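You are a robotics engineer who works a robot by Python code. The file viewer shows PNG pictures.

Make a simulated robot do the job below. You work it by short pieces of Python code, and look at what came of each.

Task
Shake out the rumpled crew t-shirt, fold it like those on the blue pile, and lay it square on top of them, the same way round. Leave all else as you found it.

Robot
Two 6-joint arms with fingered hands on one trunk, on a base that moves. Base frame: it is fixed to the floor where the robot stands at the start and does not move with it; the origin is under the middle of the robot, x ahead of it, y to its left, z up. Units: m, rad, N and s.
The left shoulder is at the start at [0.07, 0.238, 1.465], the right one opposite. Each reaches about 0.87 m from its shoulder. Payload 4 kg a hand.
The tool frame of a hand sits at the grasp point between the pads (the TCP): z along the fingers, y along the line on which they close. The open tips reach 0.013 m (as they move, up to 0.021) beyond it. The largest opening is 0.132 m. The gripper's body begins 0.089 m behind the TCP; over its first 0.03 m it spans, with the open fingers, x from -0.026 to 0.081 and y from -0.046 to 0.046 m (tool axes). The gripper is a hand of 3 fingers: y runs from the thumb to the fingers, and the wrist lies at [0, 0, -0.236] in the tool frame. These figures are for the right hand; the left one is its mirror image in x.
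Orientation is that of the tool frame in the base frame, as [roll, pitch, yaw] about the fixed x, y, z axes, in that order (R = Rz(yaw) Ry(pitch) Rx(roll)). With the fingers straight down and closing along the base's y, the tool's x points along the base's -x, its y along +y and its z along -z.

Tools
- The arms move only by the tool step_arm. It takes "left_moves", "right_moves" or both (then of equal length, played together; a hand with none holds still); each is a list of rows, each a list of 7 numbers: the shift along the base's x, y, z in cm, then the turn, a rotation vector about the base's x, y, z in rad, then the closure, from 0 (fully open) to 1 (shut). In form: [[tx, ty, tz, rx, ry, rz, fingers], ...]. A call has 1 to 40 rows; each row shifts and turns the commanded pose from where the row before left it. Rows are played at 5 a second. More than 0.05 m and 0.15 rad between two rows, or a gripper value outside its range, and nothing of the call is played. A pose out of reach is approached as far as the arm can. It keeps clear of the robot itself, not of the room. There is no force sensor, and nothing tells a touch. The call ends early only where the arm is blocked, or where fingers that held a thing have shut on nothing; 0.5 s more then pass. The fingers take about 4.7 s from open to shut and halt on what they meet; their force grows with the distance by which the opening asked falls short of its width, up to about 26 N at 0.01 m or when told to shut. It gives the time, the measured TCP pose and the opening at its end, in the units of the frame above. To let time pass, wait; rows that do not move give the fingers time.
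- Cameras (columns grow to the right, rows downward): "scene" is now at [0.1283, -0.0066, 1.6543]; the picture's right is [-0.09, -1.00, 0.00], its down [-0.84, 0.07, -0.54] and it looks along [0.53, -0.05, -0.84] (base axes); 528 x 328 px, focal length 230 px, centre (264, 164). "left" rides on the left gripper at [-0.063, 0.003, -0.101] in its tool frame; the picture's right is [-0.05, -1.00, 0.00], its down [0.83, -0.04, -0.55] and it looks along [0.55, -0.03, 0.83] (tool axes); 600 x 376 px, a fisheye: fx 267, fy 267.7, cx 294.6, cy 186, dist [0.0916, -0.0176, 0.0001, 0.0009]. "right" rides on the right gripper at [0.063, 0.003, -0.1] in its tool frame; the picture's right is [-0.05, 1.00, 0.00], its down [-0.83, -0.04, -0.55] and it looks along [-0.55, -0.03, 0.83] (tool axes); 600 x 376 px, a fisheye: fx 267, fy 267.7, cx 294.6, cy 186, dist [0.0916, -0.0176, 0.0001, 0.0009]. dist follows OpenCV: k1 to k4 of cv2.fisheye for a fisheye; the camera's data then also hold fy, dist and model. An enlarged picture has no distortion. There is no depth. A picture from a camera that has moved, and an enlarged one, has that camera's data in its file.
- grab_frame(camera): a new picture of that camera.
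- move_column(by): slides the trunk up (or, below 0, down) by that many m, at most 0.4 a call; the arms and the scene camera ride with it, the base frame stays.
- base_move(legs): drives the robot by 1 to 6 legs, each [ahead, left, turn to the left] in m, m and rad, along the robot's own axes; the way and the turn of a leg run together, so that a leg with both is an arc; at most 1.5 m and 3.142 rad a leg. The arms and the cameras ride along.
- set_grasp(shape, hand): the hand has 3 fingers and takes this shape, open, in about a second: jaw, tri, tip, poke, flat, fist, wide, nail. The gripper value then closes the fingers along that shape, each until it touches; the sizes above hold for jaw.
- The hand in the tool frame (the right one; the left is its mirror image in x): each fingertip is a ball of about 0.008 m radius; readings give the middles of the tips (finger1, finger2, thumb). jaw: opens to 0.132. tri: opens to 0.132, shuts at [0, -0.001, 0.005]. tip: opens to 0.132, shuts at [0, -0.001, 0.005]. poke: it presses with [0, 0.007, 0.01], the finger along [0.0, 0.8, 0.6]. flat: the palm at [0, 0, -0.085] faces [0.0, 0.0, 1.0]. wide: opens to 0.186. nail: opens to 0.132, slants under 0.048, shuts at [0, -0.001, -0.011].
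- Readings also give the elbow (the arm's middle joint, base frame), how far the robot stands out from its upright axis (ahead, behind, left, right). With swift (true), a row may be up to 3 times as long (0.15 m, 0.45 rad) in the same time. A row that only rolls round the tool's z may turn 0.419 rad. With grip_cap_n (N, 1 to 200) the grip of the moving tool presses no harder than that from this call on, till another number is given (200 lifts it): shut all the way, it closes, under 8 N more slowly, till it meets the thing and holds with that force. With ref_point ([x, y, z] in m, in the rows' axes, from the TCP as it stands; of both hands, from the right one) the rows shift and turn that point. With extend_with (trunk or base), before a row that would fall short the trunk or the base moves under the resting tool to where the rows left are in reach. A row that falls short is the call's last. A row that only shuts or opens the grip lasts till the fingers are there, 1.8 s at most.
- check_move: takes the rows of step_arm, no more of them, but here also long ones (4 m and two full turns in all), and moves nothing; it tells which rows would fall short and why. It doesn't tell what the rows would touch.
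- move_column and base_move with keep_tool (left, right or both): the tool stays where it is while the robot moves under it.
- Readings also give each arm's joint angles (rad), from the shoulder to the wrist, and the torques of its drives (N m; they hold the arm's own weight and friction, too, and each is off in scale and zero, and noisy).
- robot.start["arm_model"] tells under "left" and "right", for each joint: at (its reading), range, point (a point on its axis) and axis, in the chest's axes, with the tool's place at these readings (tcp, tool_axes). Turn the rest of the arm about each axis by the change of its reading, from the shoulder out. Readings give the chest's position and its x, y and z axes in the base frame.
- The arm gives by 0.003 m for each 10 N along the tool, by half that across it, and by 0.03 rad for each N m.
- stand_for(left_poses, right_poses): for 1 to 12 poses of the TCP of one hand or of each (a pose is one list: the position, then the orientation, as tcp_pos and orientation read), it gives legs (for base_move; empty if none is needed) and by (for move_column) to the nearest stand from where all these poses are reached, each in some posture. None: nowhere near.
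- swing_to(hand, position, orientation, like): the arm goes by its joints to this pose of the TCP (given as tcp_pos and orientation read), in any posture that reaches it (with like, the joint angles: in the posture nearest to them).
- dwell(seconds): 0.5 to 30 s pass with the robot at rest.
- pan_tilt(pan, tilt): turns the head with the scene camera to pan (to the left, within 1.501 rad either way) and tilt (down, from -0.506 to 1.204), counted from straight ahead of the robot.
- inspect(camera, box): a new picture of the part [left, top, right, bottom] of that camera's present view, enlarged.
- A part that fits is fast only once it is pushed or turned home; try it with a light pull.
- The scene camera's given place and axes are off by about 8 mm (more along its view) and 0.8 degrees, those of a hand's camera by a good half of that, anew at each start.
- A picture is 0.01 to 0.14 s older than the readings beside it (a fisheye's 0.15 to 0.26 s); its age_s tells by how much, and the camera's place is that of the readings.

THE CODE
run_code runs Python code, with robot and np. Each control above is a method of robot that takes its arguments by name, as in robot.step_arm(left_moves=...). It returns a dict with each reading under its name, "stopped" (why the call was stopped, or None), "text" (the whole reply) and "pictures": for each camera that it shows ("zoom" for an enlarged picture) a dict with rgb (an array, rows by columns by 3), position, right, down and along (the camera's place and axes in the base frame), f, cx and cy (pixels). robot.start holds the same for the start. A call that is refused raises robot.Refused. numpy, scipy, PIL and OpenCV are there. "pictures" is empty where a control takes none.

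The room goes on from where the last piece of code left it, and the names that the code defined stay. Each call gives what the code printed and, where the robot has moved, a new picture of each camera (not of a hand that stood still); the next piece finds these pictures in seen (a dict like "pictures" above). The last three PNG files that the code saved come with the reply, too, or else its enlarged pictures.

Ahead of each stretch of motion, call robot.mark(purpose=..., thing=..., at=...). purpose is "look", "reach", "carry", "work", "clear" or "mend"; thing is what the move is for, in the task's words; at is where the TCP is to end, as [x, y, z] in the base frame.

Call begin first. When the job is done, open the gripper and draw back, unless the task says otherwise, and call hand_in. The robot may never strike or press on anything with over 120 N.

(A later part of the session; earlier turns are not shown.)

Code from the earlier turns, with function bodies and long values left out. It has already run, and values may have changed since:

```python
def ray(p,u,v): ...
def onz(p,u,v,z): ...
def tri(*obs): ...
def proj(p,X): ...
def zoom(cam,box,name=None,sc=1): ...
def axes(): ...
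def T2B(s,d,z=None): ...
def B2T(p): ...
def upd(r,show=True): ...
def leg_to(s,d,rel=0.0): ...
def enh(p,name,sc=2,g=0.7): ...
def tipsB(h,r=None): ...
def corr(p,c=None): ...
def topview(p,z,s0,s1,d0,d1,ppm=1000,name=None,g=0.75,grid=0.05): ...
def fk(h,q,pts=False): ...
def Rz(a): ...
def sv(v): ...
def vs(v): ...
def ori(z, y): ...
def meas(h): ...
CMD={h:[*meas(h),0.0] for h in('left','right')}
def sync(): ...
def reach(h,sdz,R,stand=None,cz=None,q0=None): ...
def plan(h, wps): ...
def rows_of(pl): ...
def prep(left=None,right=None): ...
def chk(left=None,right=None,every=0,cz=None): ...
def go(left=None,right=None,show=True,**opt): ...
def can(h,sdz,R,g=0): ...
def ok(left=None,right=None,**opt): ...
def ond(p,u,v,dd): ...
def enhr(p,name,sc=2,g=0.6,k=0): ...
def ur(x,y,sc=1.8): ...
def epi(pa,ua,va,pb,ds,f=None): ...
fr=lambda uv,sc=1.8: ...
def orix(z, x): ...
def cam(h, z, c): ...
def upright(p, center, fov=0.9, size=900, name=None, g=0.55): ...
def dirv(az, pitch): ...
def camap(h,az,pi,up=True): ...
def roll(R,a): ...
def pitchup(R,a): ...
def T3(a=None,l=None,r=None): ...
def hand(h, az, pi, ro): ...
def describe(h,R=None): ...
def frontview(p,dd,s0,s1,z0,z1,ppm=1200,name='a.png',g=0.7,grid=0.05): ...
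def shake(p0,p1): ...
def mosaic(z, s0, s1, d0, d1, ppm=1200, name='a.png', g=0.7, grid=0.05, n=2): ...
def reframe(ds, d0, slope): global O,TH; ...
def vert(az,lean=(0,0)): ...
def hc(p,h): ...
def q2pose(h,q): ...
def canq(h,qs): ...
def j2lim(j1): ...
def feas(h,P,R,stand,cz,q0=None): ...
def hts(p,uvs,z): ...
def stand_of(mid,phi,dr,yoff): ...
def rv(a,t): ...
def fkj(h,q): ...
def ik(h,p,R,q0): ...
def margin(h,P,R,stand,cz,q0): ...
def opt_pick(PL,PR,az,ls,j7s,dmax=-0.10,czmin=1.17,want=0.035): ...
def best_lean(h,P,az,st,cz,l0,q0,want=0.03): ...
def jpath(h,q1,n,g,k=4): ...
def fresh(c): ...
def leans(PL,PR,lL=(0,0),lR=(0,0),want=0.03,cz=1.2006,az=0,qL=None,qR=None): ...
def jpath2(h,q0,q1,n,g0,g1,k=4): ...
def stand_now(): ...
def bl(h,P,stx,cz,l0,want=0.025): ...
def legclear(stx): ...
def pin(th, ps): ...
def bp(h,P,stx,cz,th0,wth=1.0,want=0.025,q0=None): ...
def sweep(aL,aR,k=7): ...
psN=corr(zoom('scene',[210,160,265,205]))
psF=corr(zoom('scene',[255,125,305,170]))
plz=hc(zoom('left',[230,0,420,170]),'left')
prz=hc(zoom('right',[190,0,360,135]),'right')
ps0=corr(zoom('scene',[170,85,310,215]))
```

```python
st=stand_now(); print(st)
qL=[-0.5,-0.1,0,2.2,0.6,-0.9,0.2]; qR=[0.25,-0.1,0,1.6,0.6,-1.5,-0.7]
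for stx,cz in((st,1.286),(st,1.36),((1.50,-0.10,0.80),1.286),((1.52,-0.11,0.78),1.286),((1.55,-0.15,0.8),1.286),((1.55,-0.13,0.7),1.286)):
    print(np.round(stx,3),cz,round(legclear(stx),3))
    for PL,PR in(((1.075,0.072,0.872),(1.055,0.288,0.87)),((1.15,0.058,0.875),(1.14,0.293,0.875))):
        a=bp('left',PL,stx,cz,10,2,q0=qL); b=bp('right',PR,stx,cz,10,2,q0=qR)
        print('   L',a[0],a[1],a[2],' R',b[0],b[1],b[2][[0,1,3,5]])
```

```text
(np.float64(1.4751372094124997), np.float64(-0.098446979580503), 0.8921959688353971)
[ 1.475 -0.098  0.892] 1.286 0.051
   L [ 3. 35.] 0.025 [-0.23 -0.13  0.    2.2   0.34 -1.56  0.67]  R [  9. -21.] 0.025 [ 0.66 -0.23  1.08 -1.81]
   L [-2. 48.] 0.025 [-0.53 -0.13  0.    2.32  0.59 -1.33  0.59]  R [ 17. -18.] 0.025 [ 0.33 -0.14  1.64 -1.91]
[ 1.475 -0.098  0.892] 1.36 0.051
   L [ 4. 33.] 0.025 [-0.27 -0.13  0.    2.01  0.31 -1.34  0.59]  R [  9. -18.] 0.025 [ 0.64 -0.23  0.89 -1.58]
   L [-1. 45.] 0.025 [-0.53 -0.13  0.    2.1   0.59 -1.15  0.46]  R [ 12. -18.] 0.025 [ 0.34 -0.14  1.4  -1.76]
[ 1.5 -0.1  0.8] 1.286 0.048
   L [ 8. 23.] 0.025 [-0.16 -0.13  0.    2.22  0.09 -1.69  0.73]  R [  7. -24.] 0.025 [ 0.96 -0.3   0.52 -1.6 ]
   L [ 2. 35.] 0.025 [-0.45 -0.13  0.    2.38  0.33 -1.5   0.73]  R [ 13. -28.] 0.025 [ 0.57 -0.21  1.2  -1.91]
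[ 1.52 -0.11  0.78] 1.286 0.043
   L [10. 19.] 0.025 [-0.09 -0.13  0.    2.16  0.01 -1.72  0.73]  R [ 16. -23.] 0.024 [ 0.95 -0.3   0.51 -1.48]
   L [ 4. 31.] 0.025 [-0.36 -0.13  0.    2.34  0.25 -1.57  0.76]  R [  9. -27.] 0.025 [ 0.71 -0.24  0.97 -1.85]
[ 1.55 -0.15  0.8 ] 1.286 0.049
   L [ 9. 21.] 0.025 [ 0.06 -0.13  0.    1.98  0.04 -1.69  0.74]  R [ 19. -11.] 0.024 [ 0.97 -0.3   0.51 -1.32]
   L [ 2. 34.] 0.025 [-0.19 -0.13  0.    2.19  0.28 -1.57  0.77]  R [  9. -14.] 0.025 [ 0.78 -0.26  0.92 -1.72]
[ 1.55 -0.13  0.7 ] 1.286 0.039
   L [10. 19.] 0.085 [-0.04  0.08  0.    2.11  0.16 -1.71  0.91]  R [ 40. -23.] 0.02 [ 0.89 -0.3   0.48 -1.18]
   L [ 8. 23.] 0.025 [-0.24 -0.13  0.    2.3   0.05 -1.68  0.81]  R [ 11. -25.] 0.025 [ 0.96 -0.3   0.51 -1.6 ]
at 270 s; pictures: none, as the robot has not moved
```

```python
Lw=[(6,(1.077,0.046,0.912),pin(8,42),0.72),(4,(1.076,0.077,0.876),pin(3,38),0.72)]
Rw=[(6,(1.060,0.298,0.910),pin(14,-22),0.68),(4,(1.058,0.284,0.872),pin(4,-22),0.68)]
chk(Lw,Rw,every=3)
if ok(Lw,Rw):
    robot.mark(purpose='mend',thing='shoulders of the crew t-shirt',at=list(T2B(1.076,0.077,0.876)))
    r=go(Lw,Rw)
    for h in CMD: print(h,[B2T(x) for x in tipsB(h)])
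    enh(zoom('scene',[185,105,325,215]),'a.png',2,0.65)
    enh(zoom('left',[170,50,430,290]),'l.png',1.5,0.65); enh(zoom('right',[170,50,430,290]),'r.png',1.5,0.5)
```

```text
left 10 max step 1.53 0.07
   0 [1.1   0.005 0.905] [-0.77  0.16  0.    2.42  0.63 -0.74  0.32] 0.0
   3 [1.0843 0.0247 0.9111] [-0.56  0.14  0.    2.43  0.54 -1.1   0.59] 0.0
   6 [1.077 0.046 0.912] [-0.35  0.06  0.    2.37  0.52 -1.42  0.75] 0.0
   9 [1.0761 0.069  0.889 ] [-0.27 -0.07  0.    2.26  0.42 -1.51  0.69] 0.0
   10 [1.076 0.077 0.876] [-0.24 -0.11  0.    2.21  0.39 -1.51  0.68] 0.0
  worst 0.0 max dq 0.12
right 10 max step 1.72 0.078
   0 [1.115 0.345 0.91 ] [ 0.27  0.07  0.    1.71  0.7  -1.57 -0.63] 0.0
   3 [1.0774 0.3172 0.91  ] [ 0.46 -0.11  0.    1.51  0.45 -1.77 -0.57] 0.0
   6 [1.06  0.298 0.91 ] [ 0.64 -0.2   0.    1.24  0.31 -1.89 -0.51] 0.0
   9 [1.0581 0.2863 0.8854] [ 0.7  -0.23  0.    1.07  0.22 -1.87 -0.48] 0.0
   10 [1.058 0.284 0.872] [ 0.72 -0.24  0.    0.98  0.2  -1.85 -0.48] 0.0
  worst 0.0 max dq 0.1
every row is in reach
left fingertips at the last pose, as now bent (base frame): [[0.922, -0.896, 0.882], [0.904, -0.901, 0.867], [0.937, -0.969, 0.871]]
right fingertips at the last pose, as now bent (base frame): [[1.088, -0.819, 0.875], [1.109, -0.812, 0.866], [1.123, -0.888, 0.866]]
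t 272.3 stopped None
left sdz [1.0759 0.077  0.8765] gap 0.0363 q [-0.255, -0.113, 0.0, 2.224, 0.384, -1.518, 0.67]
right sdz [1.0581 0.2838 0.8721] gap 0.0433 q [0.702, -0.246, 0.0, 1.028, 0.187, -1.868, -0.48]
robot sd [ 1.4787 -0.1   ] rel head 0.891 chest z 1.2861
left err [-0.0001  0.      0.0005] 0.007
right err [ 0.0001 -0.0002  0.0001] 0.004
left [array([1.0503, 0.0901, 0.8815]), array([1.048 , 0.0707, 0.8669]), array([1.1025, 0.0788, 0.8727])]
right [array([1.0295, 0.271 , 0.874 ]), array([1.0286, 0.293 , 0.8657]), array([1.0885, 0.2827, 0.866 ])]
at 273 s; pictures: scene, right, left, a.png, l.png, r.png
```

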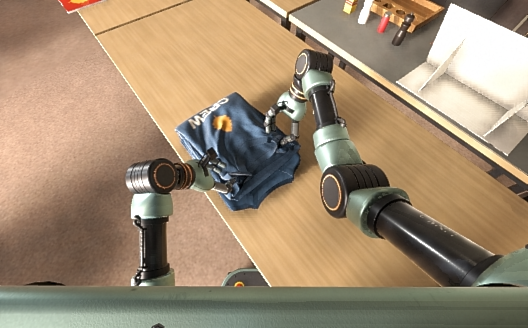

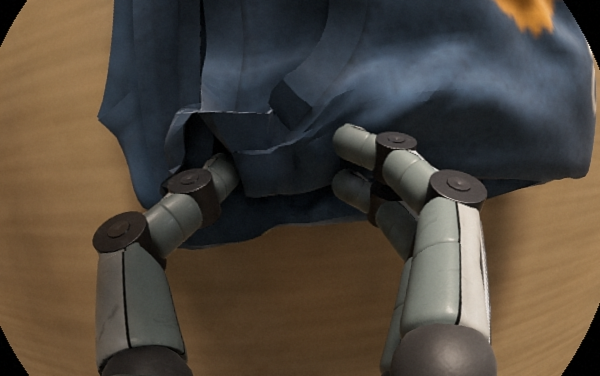

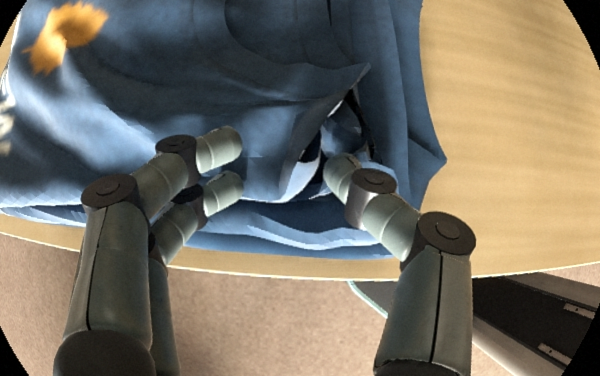

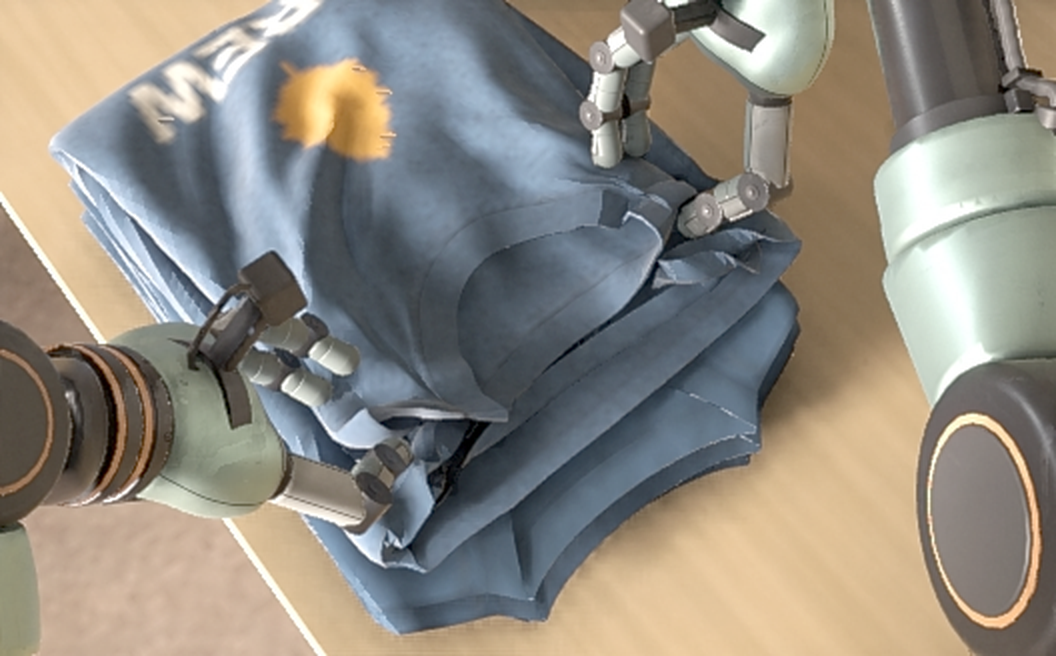

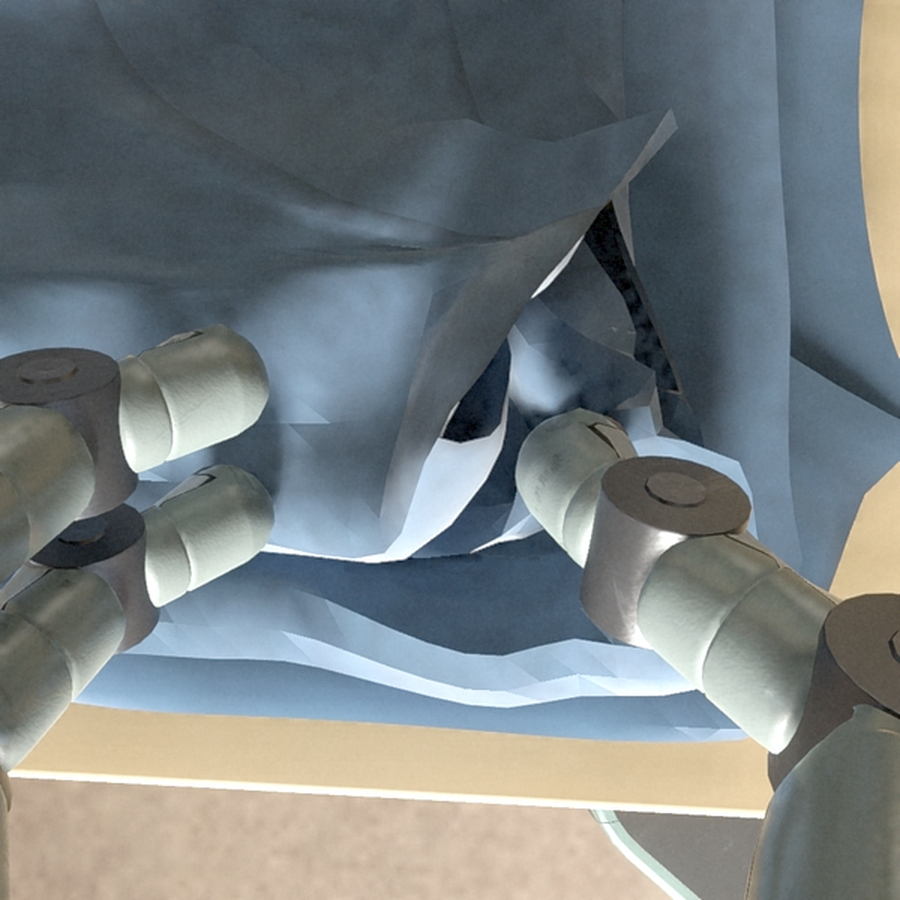

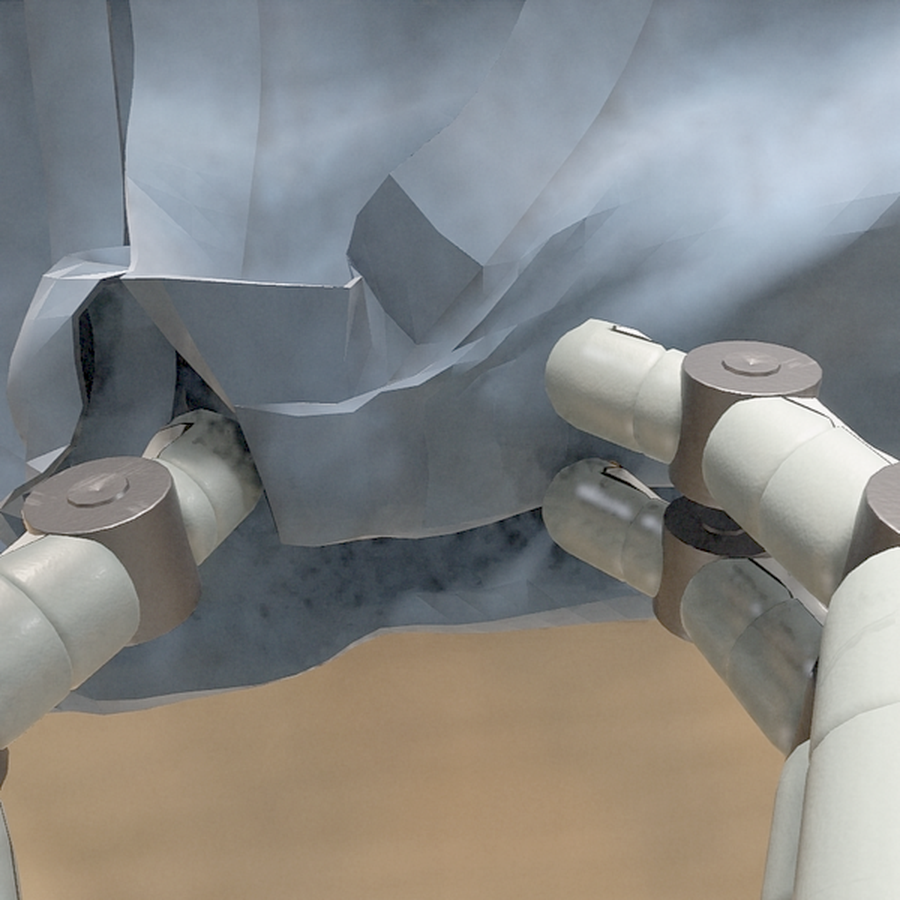

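```python
Lw=[(7,(1.086,0.078,0.874),pin(3,39),1.0),(3,None,None,1.0)]
Rw=[(2,(1.060,0.282,0.868),pin(4,-22),0.76),(5,(1.068,0.281,0.867),pin(4,-22),1.0),(3,None,None,1.0)]
if ok(Lw,Rw):
    robot.mark(purpose='mend',thing='shoulders of the crew t-shirt',at=list(T2B(1.086,0.078,0.874)))
    r=go(Lw,Rw)
    for h in CMD: print(h,[B2T(x) for x in tipsB(h)])
    enh(zoom('scene',[185,105,325,215]),'a.png',2,0.65)
    enh(zoom('left',[170,50,430,290]),'l.png',1.5,0.65); enh(zoom('right',[170,50,430,290]),'r.png',1.5,0.5)
```

```text
t 275.4 stopped None
left sdz [1.0861 0.0778 0.8745] gap 0.0052 q [-0.295, -0.148, 0.0, 2.238, 0.374, -1.487, 0.637]
right sdz [1.0675 0.2806 0.8675] gap 0.0081 q [0.66, -0.244, 0.0, 1.084, 0.18, -1.881, -0.487]
robot sd [ 1.4787 -0.1   ] rel head 0.891 chest z 1.2861
left err [ 0.0001 -0.0002  0.0005] 0.006
right err [-0.0005 -0.0004  0.0005] 0.005
left [array([1.0773, 0.0897, 0.88  ]), array([1.0795, 0.0695, 0.8649]), array([1.0894, 0.0793, 0.873 ])]
right [array([1.059 , 0.2685, 0.8688]), array([1.0579, 0.2899, 0.8602]), array([1.0728, 0.2809, 0.8674])]
at 276 s; pictures: scene, right, left, a.png, l.png, r.png
```

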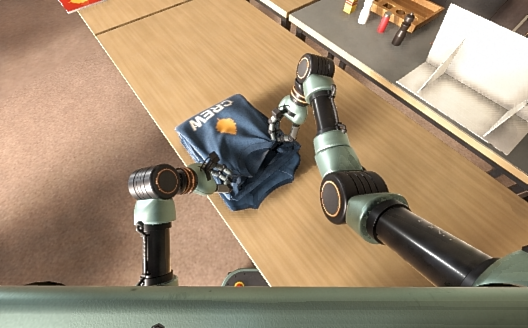

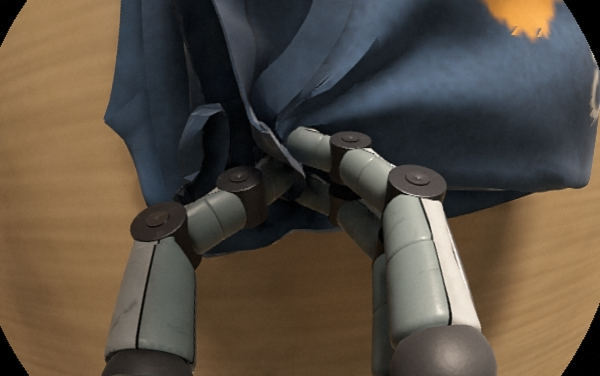

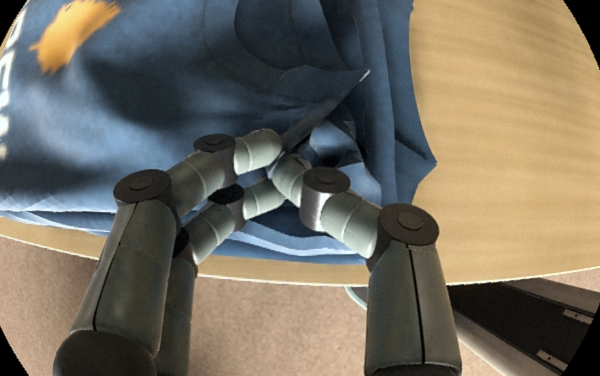

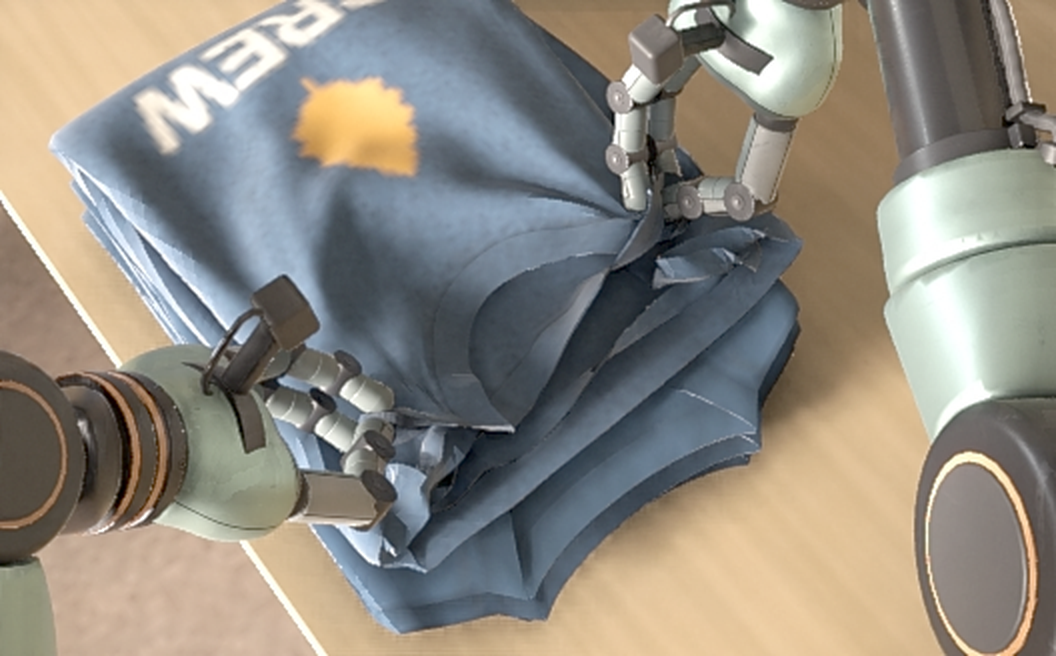

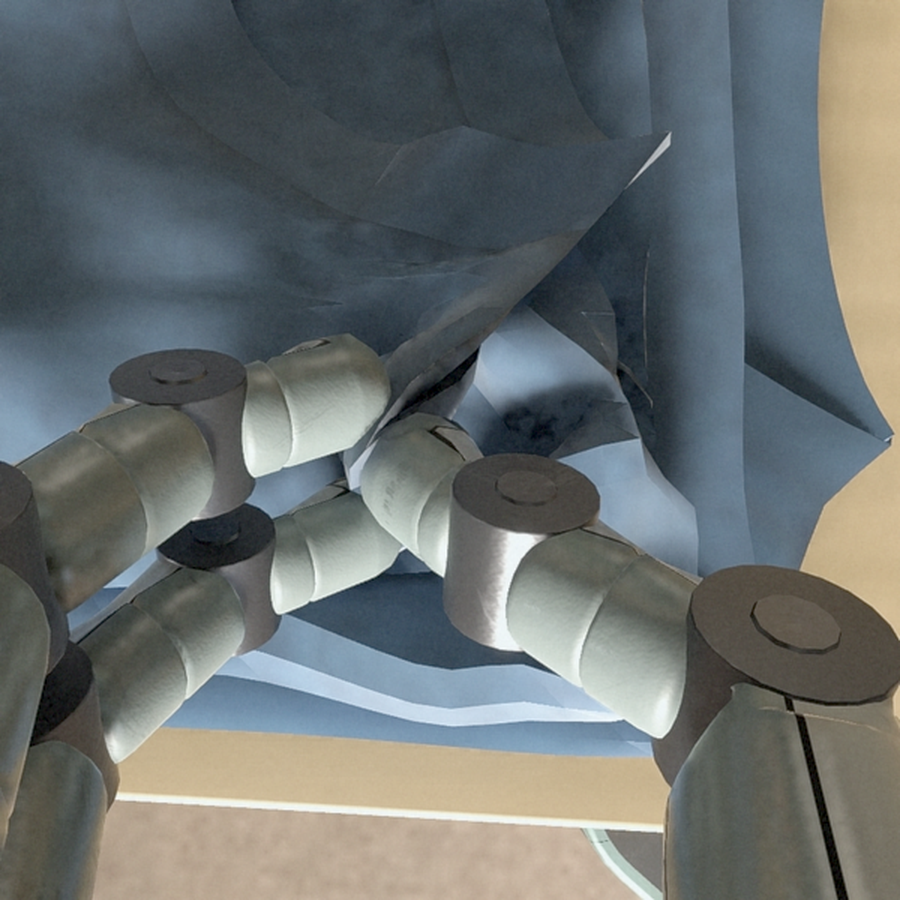

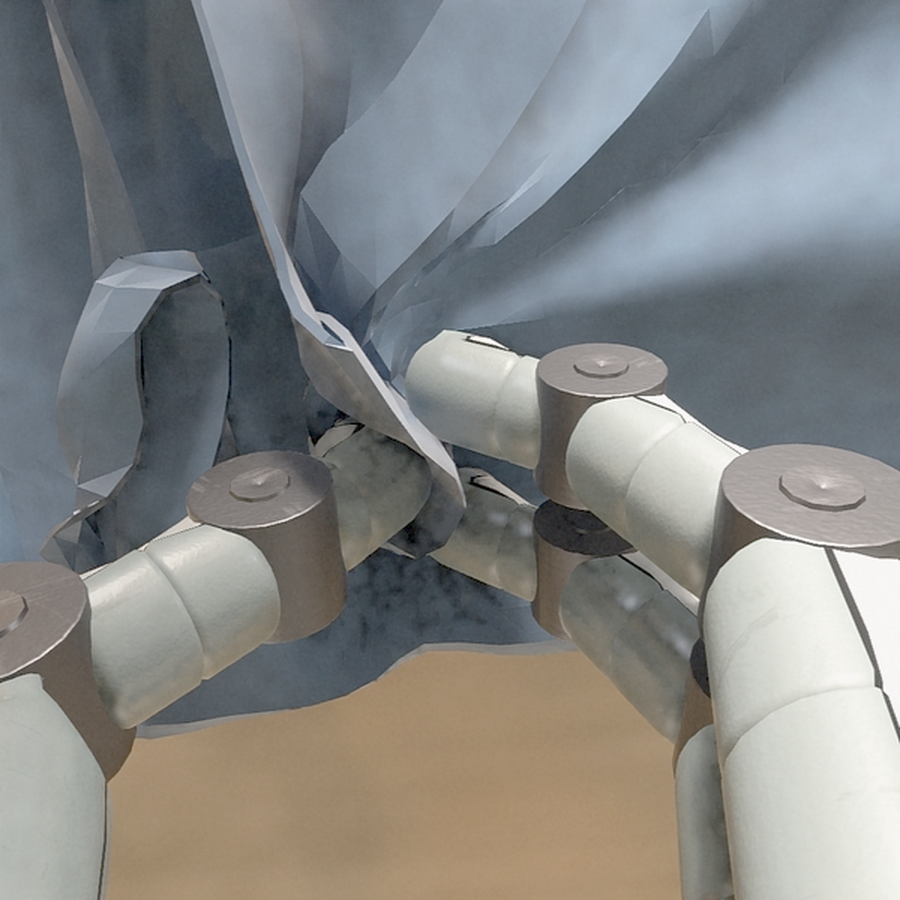

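```python
Lw=[(3,(1.095,0.073,0.890),pin(3,42),1.0),(7,(1.138,0.062,0.886),pin(3,50),1.0)]
Rw=[(3,(1.078,0.284,0.886),pin(10,-22),1.0),(7,(1.124,0.289,0.882),pin(20,-20),1.0)]
chk(Lw,Rw,every=3)
if ok(Lw,Rw):
    robot.mark(purpose='work',thing='crew t-shirt: draw the chest half square onto the pile',at=list(T2B(1.138,0.062,0.886)))
    r=go(Lw,Rw)
    mosaic(0.86,0.7,1.35,-0.05,0.42,1800,'a.png',n=3)
    enh(fresh('left'),'l.png',2,0.6); enh(fresh('right'),'r.png',2,0.55)
```

```text
left 10 max step 0.83 0.02
   0 [1.086 0.078 0.874] [-0.28 -0.14  0.    2.22  0.38 -1.49  0.65] 0.0
   3 [1.095 0.073 0.89 ] [-0.33 -0.11  0.    2.29  0.45 -1.47  0.66] 0.0
   6 [1.1096 0.0682 0.8897] [-0.41 -0.1   0.    2.31  0.52 -1.38  0.63] 0.0
   9 [1.13   0.0635 0.8875] [-0.51 -0.11  0.    2.33  0.58 -1.29  0.56] 0.0
   10 [1.138 0.062 0.886] [-0.54 -0.12  0.    2.34  0.6  -1.26  0.53] 0.0
  worst 0.0 max dq 0.04
right 10 max step 0.91 0.035
   0 [1.068 0.281 0.867] [ 0.67 -0.24  0.    1.06  0.19 -1.87 -0.48] 0.0
   3 [1.078 0.284 0.886] [ 0.58 -0.22  0.    1.27  0.25 -1.91 -0.51] 0.0
   6 [1.0938 0.2864 0.8857] [ 0.49 -0.19  0.    1.42  0.29 -1.91 -0.54] 0.0
   9 [1.1155 0.2884 0.8835] [ 0.39 -0.15  0.    1.56  0.35 -1.89 -0.56] 0.0
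   10 [1.124 0.289 0.882] [ 0.35 -0.14  0.    1.61  0.38 -1.88 -0.57] 0.0
  worst 0.0 max dq 0.08
every row is in reach
left fingertips at the last pose, as now bent (base frame): [[0.935, -0.986, 0.893], [0.921, -0.993, 0.875], [0.93, -1.001, 0.885]]
right fingertips at the last pose, as now bent (base frame): [[1.123, -0.908, 0.886], [1.144, -0.898, 0.878], [1.139, -0.916, 0.88]]
t 281.4 stopped None
left sdz [1.1372 0.0624 0.8866] gap 0.0052 q [-0.55, -0.131, 0.0, 2.344, 0.59, -1.262, 0.529]
right sdz [1.1242 0.2883 0.8821] gap 0.0063 q [0.344, -0.138, 0.0, 1.623, 0.377, -1.888, -0.569]
robot sd [ 1.4787 -0.1   ] rel head 0.891 chest z 1.2861
left err [-0.0008  0.0004  0.0006] 0.005
right err [ 0.0002 -0.0007  0.0001] 0.005
at 282 s; pictures: scene, right, left, a.png, l.png, r.png
```

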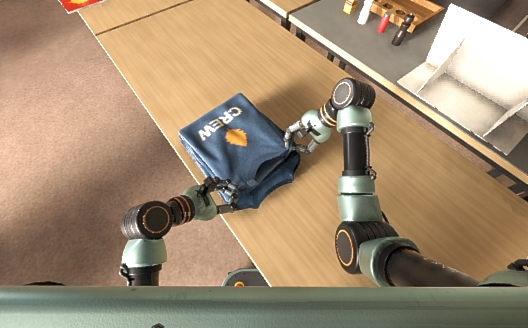

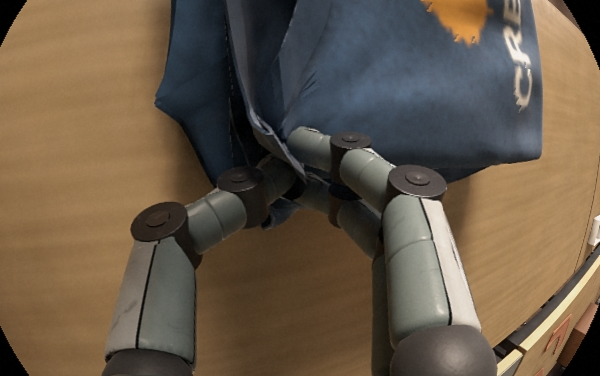

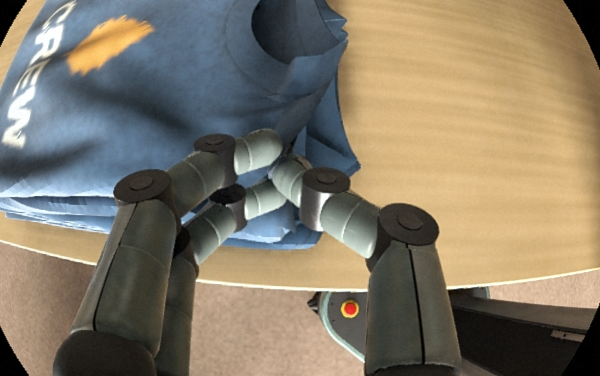

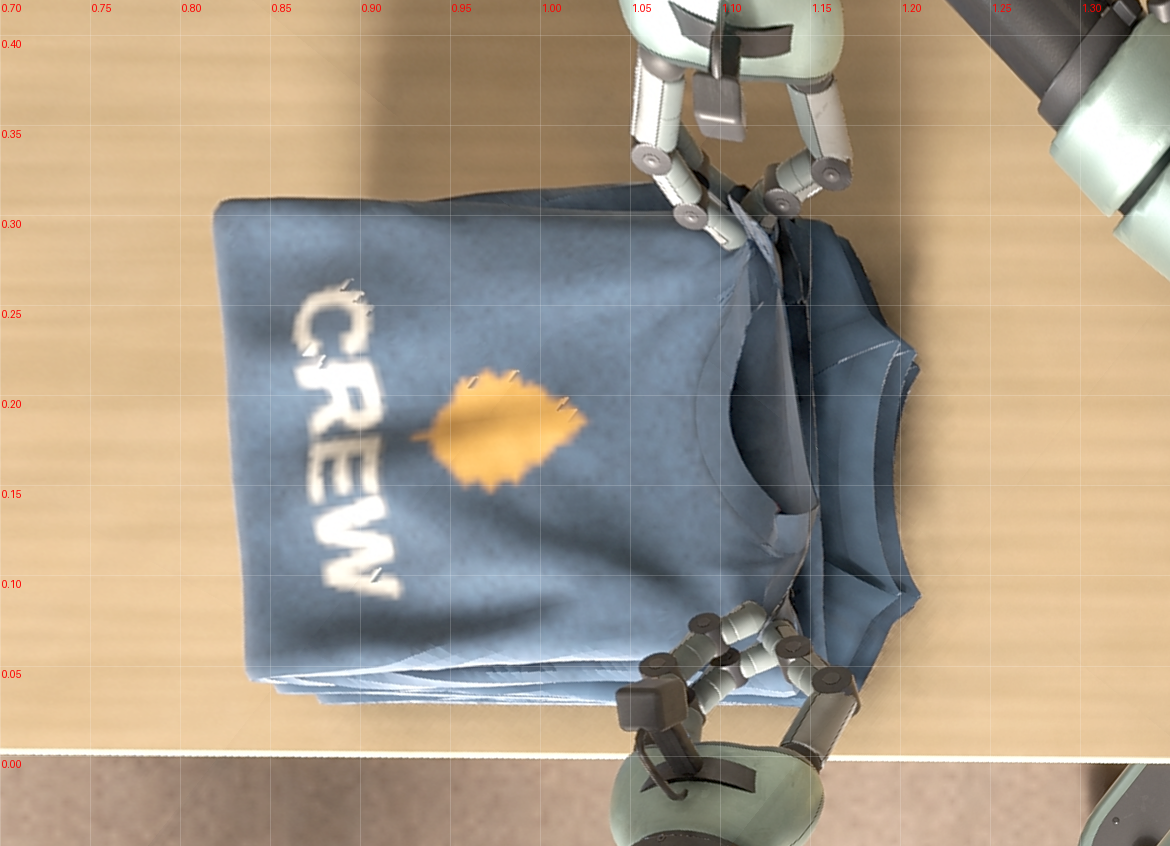

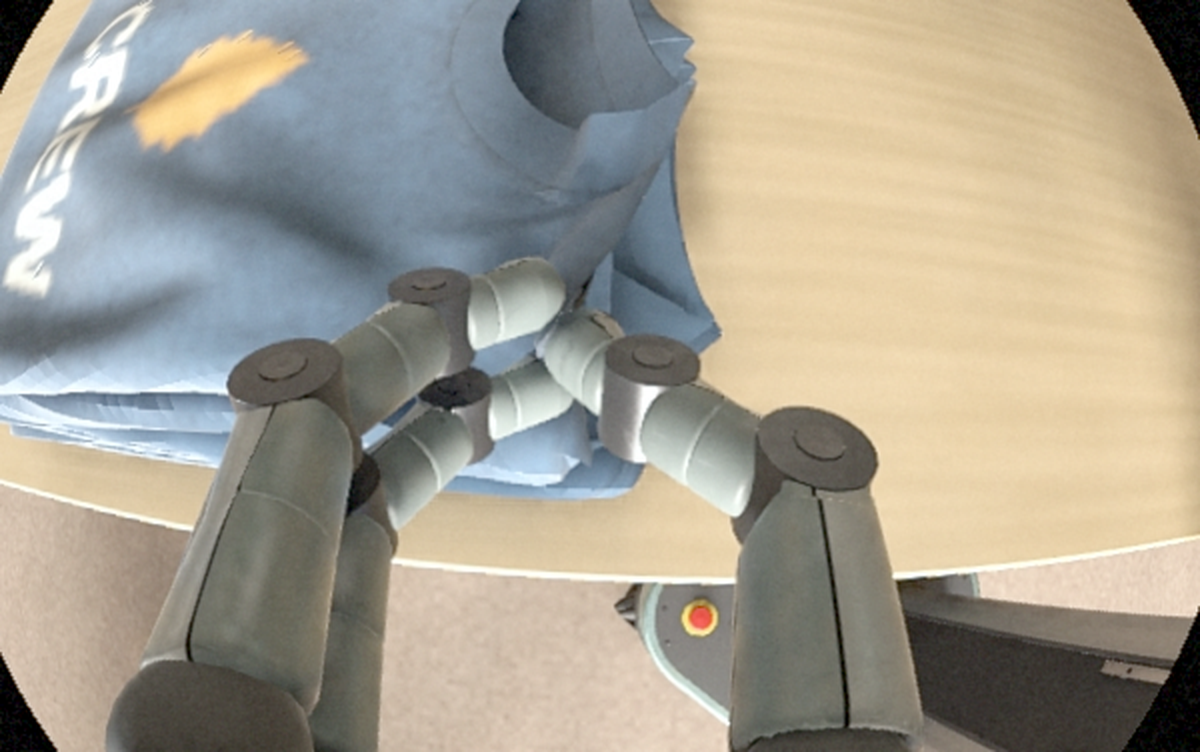

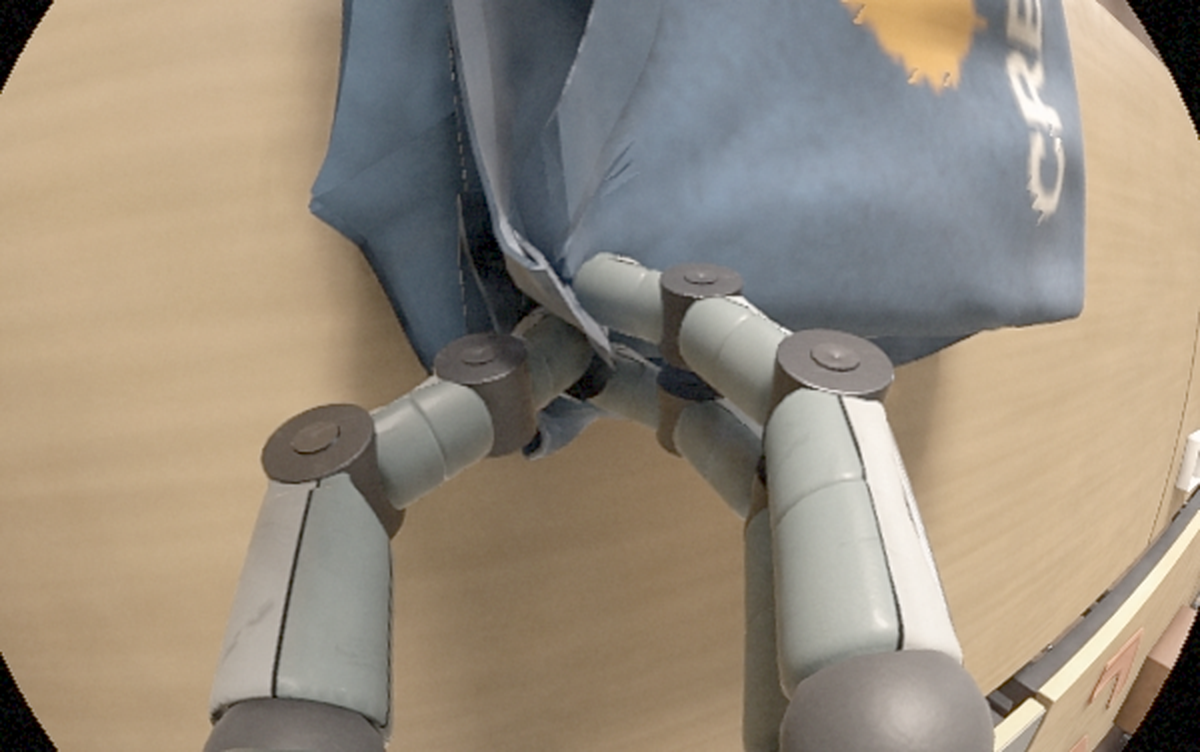

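```python
Lw=[(4,(1.142,0.060,0.872),pin(3,51),1.0),(6,(1.158,0.060,0.873),pin(3,54),0.76)]
Rw=[(4,(1.142,0.288,0.869),pin(22,-18),1.0),(6,(1.157,0.288,0.870),pin(22,-17),0.76)]
chk(Lw,Rw,every=3)
if ok(Lw,Rw):
    robot.mark(purpose='work',thing='crew t-shirt: lay the shoulders down on the pile',at=list(T2B(1.158,0.06,0.873)))
    r=go(Lw,Rw)
    mosaic(0.86,0.7,1.35,-0.05,0.42,1800,'a.png',n=3)
    enh(fresh('left'),'l.png',2,0.6); enh(fresh('right'),'r.png',2,0.55)
```

```text
left 10 max step 0.51 0.009
   0 [1.138 0.062 0.886] [-0.54 -0.12  0.    2.33  0.6  -1.26  0.53] 0.0
   3 [1.1406 0.0602 0.8733] [-0.56 -0.11  0.    2.3   0.63 -1.2   0.5 ] 0.0
   6 [1.1458 0.06   0.872 ] [-0.58 -0.11  0.    2.29  0.66 -1.17  0.47] 0.0
   9 [1.1545 0.06   0.8726] [-0.62 -0.13  0.    2.3   0.69 -1.15  0.43] 0.0
   10 [1.158 0.06  0.873] [-0.63 -0.14  0.    2.3   0.7  -1.14  0.41] 0.0
  worst 0.0 max dq 0.02
right 10 max step 0.7 0.012
   0 [1.124 0.289 0.882] [ 0.35 -0.13  0.    1.61  0.38 -1.88 -0.57] 0.0
   3 [1.1383 0.2881 0.8702] [ 0.28 -0.12  0.    1.67  0.38 -1.84 -0.59] 0.0
   6 [1.1482 0.288  0.869 ] [ 0.24 -0.11  0.    1.72  0.39 -1.84 -0.59] 0.0
   9 [1.1554 0.288  0.8696] [ 0.22 -0.1   0.    1.75  0.39 -1.84 -0.59] 0.0
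   10 [1.157 0.288 0.87 ] [ 0.22 -0.1   0.    1.76  0.38 -1.85 -0.59] 0.0
  worst 0.0 max dq 0.03
every row is in reach
left fingertips at the last pose, as now bent (base frame): [[0.939, -1.006, 0.881], [0.926, -1.014, 0.862], [0.935, -1.021, 0.872]]
right fingertips at the last pose, as now bent (base frame): [[1.133, -0.939, 0.873], [1.154, -0.929, 0.867], [1.149, -0.947, 0.868]]
t 284.3 stopped None
left sdz [1.158  0.0595 0.8737] gap 0.0311 q [-0.642, -0.136, 0.0, 2.307, 0.698, -1.134, 0.405]
right sdz [1.1578 0.2871 0.8705] gap 0.0303 q [0.211, -0.101, 0.0, 1.775, 0.387, -1.854, -0.585]
robot sd [ 1.4787 -0.1   ] rel head 0.891 chest z 1.2861
left err [ 0.     -0.0005  0.0007] 0.006
right err [ 0.0008 -0.0009  0.0005] 0.004
at 284 s; pictures: scene, right, left, a.png, l.png, r.png
```

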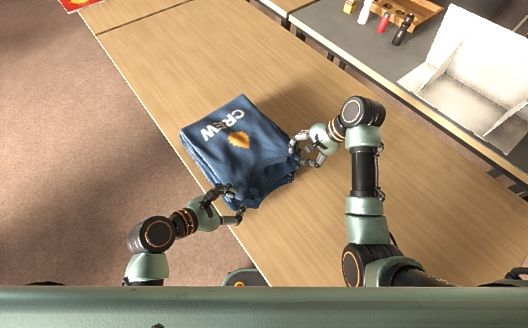

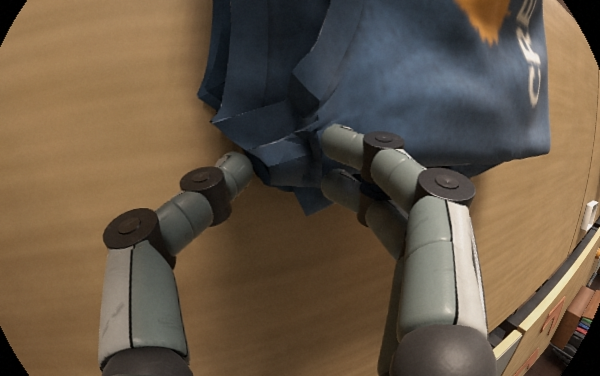

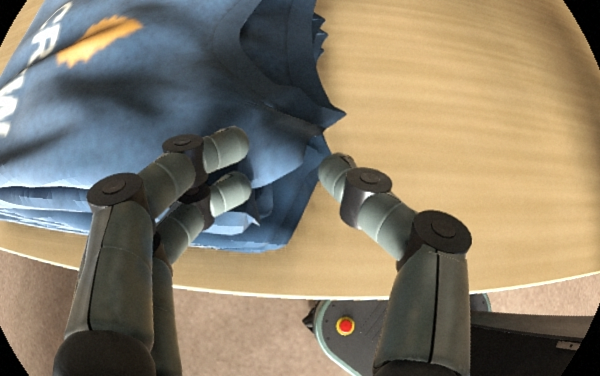

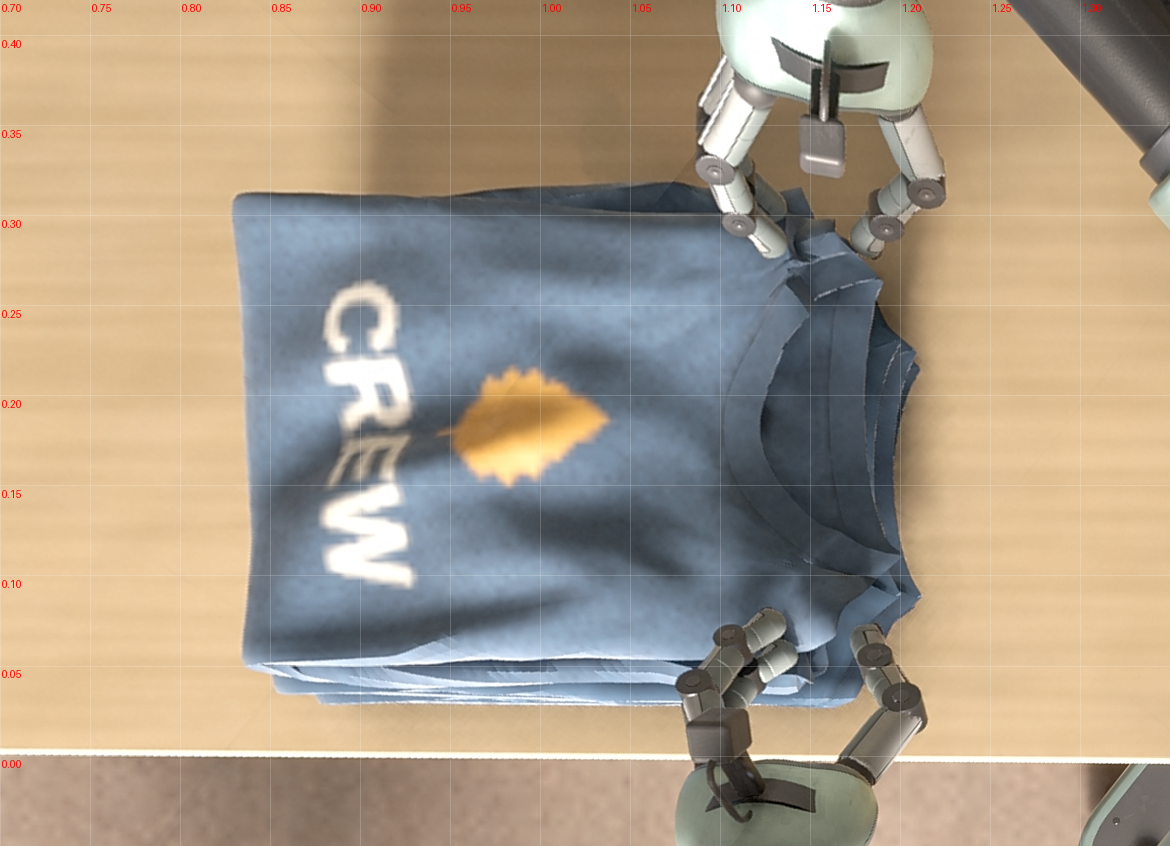

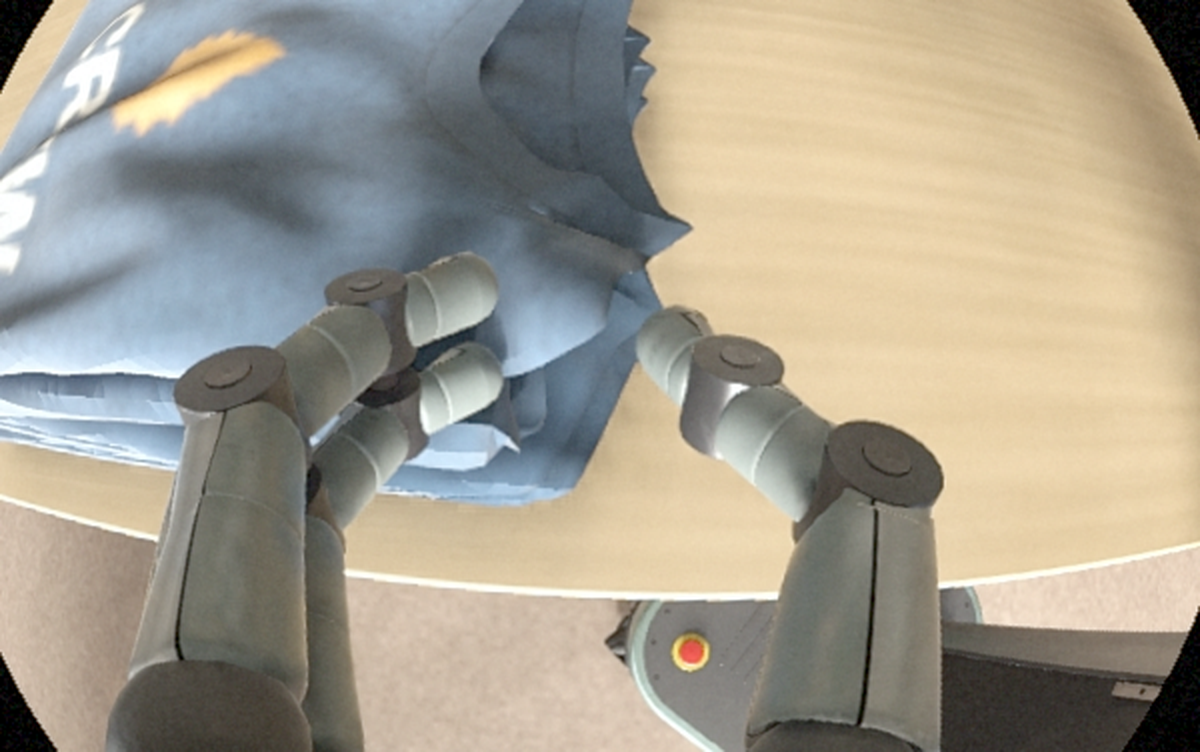

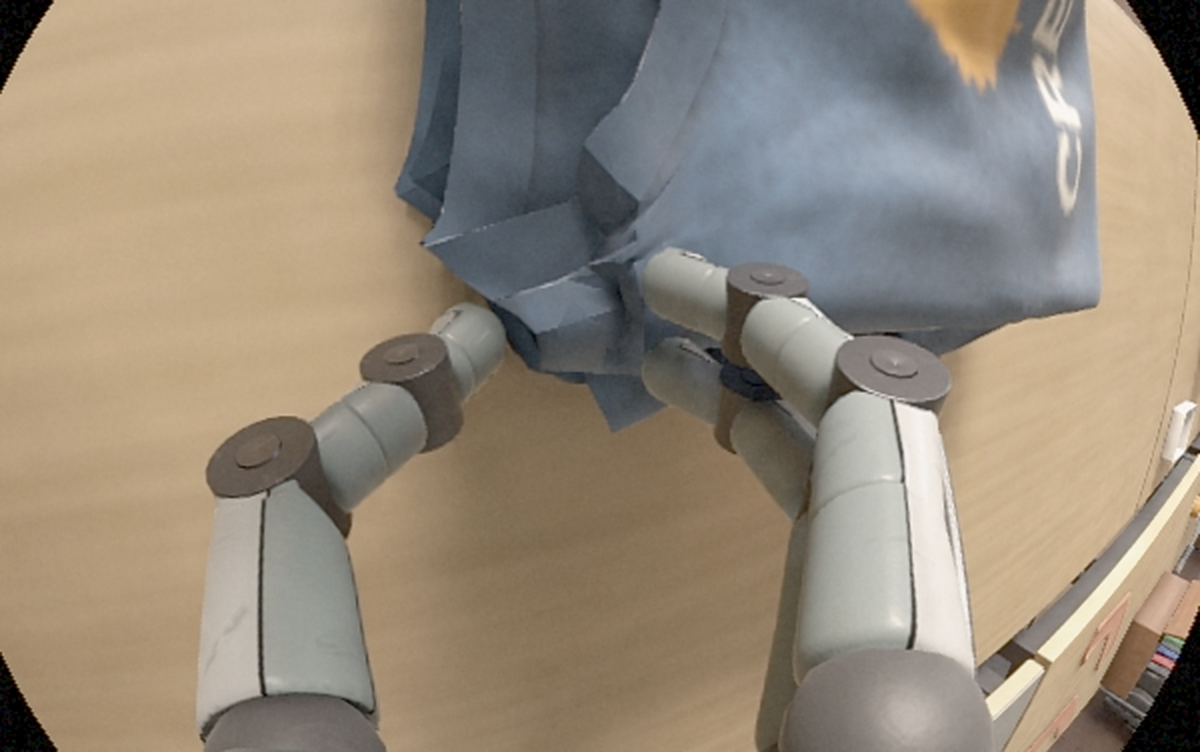

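```python
Lw=[(3,(1.160,0.045,0.897),pin(3,53),0.66),(9,(1.13,-0.08,0.97),pin(8,48),0.27)]
Rw=[(3,(1.163,0.294,0.895),pin(23,-17),0.66),(9,(1.19,0.43,0.98),pin(40,-12),0.27)]
Lw.append((6,None,None,0.0)); Rw.append((6,None,None,0.0))
Lw=[Lw[0],(15,(1.12,-0.09,0.975),pin(8,46),0.0)]; Rw=[Rw[0],(15,(1.19,0.44,0.985),pin(40,-12),0.0)]
chk(Lw,Rw,every=3)
if ok(Lw,Rw):
    robot.mark(purpose='clear',thing='folded crew t-shirt on the blue pile',at=list(T2B(1.12,-0.09,0.975)))
    r=go(Lw,Rw)
    mosaic(0.858,0.7,1.35,-0.05,0.42,1800,'a.png',n=3)
    enh(zoom('scene',[165,85,315,220]),'b.png',2.2,0.65)
    enh(fresh('left'),'l.png',2,0.6)
```

```text
left 18 max step 1.35 0.01
   0 [1.158 0.06  0.873] [-0.63 -0.13  0.    2.3   0.7  -1.14  0.42] 0.0
   3 [1.16  0.045 0.897] [-0.66 -0.09  0.    2.4   0.69 -1.18  0.5 ] 0.0
   6 [1.1585 0.0253 0.9164] [-0.69  0.03  0.    2.49  0.69 -1.18  0.61] 0.0
   9 [1.1538 0.0022 0.9346] [-0.73  0.27  0.    2.57  0.71 -1.09  0.8 ] 0.0118
   12 [ 1.1458 -0.0245  0.9509] [-0.82  0.74  0.    2.64  0.65 -0.82  1.21] 0.0252
   15 [ 1.1346 -0.0552  0.9646] [-1.01  1.48  0.    2.69 -0.17 -0.52  2.42] 0.0596
   18 [ 1.12  -0.09   0.975] [-1.05  1.44  0.    2.75 -0.26 -0.64  2.42] 0.1038
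  worst 0.1038 max dq 0.87
right 18 max step 1.64 0.021
   0 [1.157 0.288 0.87 ] [ 0.22 -0.1   0.    1.76  0.38 -1.85 -0.59] 0.0
   3 [1.163 0.294 0.895] [ 0.23 -0.07  0.    1.82  0.44 -1.9  -0.55] 0.0
   6 [1.1687 0.307  0.9163] [ 0.23 -0.    0.    1.88  0.53 -1.89 -0.51] 0.0
   9 [1.1743 0.3283 0.9365] [ 0.24  0.1   0.    1.92  0.66 -1.84 -0.47] 0.0
   12 [1.1797 0.3578 0.955 ] [ 0.26  0.23  0.    1.91  0.8  -1.77 -0.44] 0.0
   15 [1.185  0.3951 0.9713] [ 0.29  0.37  0.    1.87  0.94 -1.68 -0.44] 0.0
   18 [1.19  0.44  0.985] [ 0.33  0.49  0.    1.78  1.07 -1.58 -0.5 ] 0.0
  worst 0.0 max dq 0.05
left hand would fall short: row 7, 8, 9, 10, 11, 12, 13, 14, 15, 16, 17, 18 (row 7: joint 3 at its end (1 is at the shoulder); short by 0.006 m and 0.0 rad; the last pose is in reach with the trunk moved by 0.1 m; with extend_with the robot looks for a place from which the rows are in reach)
left fingertips at the last pose, as now bent (base frame): [[0.782, -1.005, 0.984], [0.766, -1.008, 0.967], [0.789, -1.052, 0.969]]
right fingertips at the last pose, as now bent (base frame): [[1.284, -0.91, 0.999], [1.305, -0.9, 0.995], [1.307, -0.941, 0.966]]
left hand would fall short: row 7, 8, 9, 10, 11, 12, 13, 14, 15, 16, 17, 18 (row 7: joint 3 at its end (1 is at the shoulder); short by 0.006 m and 0.0 rad; the last pose is in reach with the trunk moved by 0.1 m; with extend_with the robot looks for a place from which the rows are in reach)
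left fingertips at the last pose, as now bent (base frame): [[0.782, -1.005, 0.984], [0.766, -1.008, 0.967], [0.789, -1.052, 0.969]]
right fingertips at the last pose, as now bent (base frame): [[1.284, -0.91, 0.999], [1.305, -0.9, 0.995], [1.307, -0.941, 0.966]]
at 284 s; pictures: scene
```

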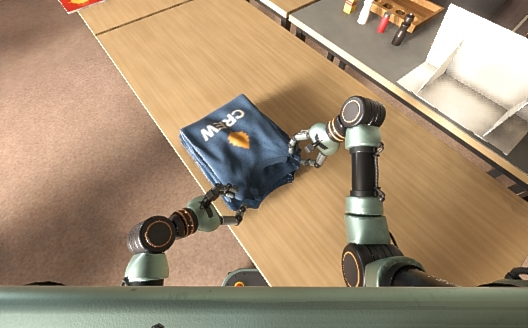

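```python
Lw=[(3,(1.155,0.048,0.897),pin(2,53),0.66),(5,(1.115,0.015,0.935),pin(-2,47),0.44),(10,(1.0,-0.08,0.985),pin(-2,36),0.0)]
chk(Lw,Rw,every=3)
if ok(Lw,Rw):
    robot.mark(purpose='clear',thing='folded crew t-shirt on the blue pile',at=list(T2B(1.0,-0.08,0.985)))
    r=go(Lw,Rw)
    mosaic(0.858,0.7,1.35,-0.05,0.42,1800,'a.png',n=3)
    enh(zoom('scene',[165,85,315,220]),'b.png',2.2,0.65)
    enh(fresh('left'),'l.png',2,0.6)
```

```text
left 18 max step 1.8 0.025
   0 [1.158 0.06  0.873] [-0.63 -0.13  0.    2.3   0.7  -1.14  0.42] 0.0
   3 [1.155 0.048 0.897] [-0.63 -0.06  0.    2.39  0.7  -1.19  0.54] 0.0
   6 [1.1349 0.0298 0.9209] [-0.55  0.17  0.    2.46  0.74 -1.25  0.82] 0.0
   9 [1.1055 0.0072 0.9411] [-0.48  0.56  0.    2.48  0.88 -1.17  1.13] 0.0
   12 [ 1.0745 -0.0185  0.9584] [-0.49  1.07  0.    2.48  1.04 -0.88  1.4 ] 0.0
   15 [ 1.0393 -0.0475  0.9733] [-0.52  1.51  0.    2.43  1.37 -0.59  1.38] 0.044
   18 [ 1.    -0.08   0.985] [-0.41  1.51  0.    2.33  1.45 -0.71  1.33] 0.0488
  worst 0.0488 max dq 0.31
right 18 max step 1.64 0.021
   0 [1.157 0.288 0.87 ] [ 0.22 -0.1   0.    1.76  0.38 -1.85 -0.59] 0.0
   3 [1.163 0.294 0.895] [ 0.23 -0.07  0.    1.82  0.44 -1.9  -0.55] 0.0
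   6 [1.1687 0.307  0.9163] [ 0.23 -0.    0.    1.88  0.53 -1.89 -0.51] 0.0
   9 [1.1743 0.3283 0.9365] [ 0.24  0.1   0.    1.92  0.66 -1.84 -0.47] 0.0
   12 [1.1797 0.3578 0.955 ] [ 0.26  0.23  0.    1.91  0.8  -1.77 -0.44] 0.0
   15 [1.185  0.3951 0.9713] [ 0.29  0.37  0.    1.87  0.94 -1.68 -0.44] 0.0
   18 [1.19  0.44  0.985] [ 0.33  0.49  0.    1.78  1.07 -1.58 -0.5 ] 0.0
  worst 0.0 max dq 0.05
left hand would fall short: row 14, 15, 16, 17, 18 (row 14: joint 3 at its end (1 is at the shoulder); short by 0.017 m and 0.017 rad; the last pose is in reach with the trunk moved by 0.1 m; with extend_with the robot looks for a place from which the rows are in reach)
left fingertips at the last pose, as now bent (base frame): [[0.753, -0.887, 0.988], [0.735, -0.894, 0.973], [0.759, -0.936, 0.983]]
right fingertips at the last pose, as now bent (base frame): [[1.284, -0.91, 0.999], [1.305, -0.9, 0.995], [1.307, -0.941, 0.966]]
left hand would fall short: row 14, 15, 16, 17, 18 (row 14: joint 3 at its end (1 is at the shoulder); short by 0.017 m and 0.017 rad; the last pose is in reach with the trunk moved by 0.1 m; with extend_with the robot looks for a place from which the rows are in reach)
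left fingertips at the last pose, as now bent (base frame): [[0.753, -0.887, 0.988], [0.735, -0.894, 0.973], [0.759, -0.936, 0.983]]
right fingertips at the last pose, as now bent (base frame): [[1.284, -0.91, 0.999], [1.305, -0.9, 0.995], [1.307, -0.941, 0.966]]
at 284 s; pictures: scene
```

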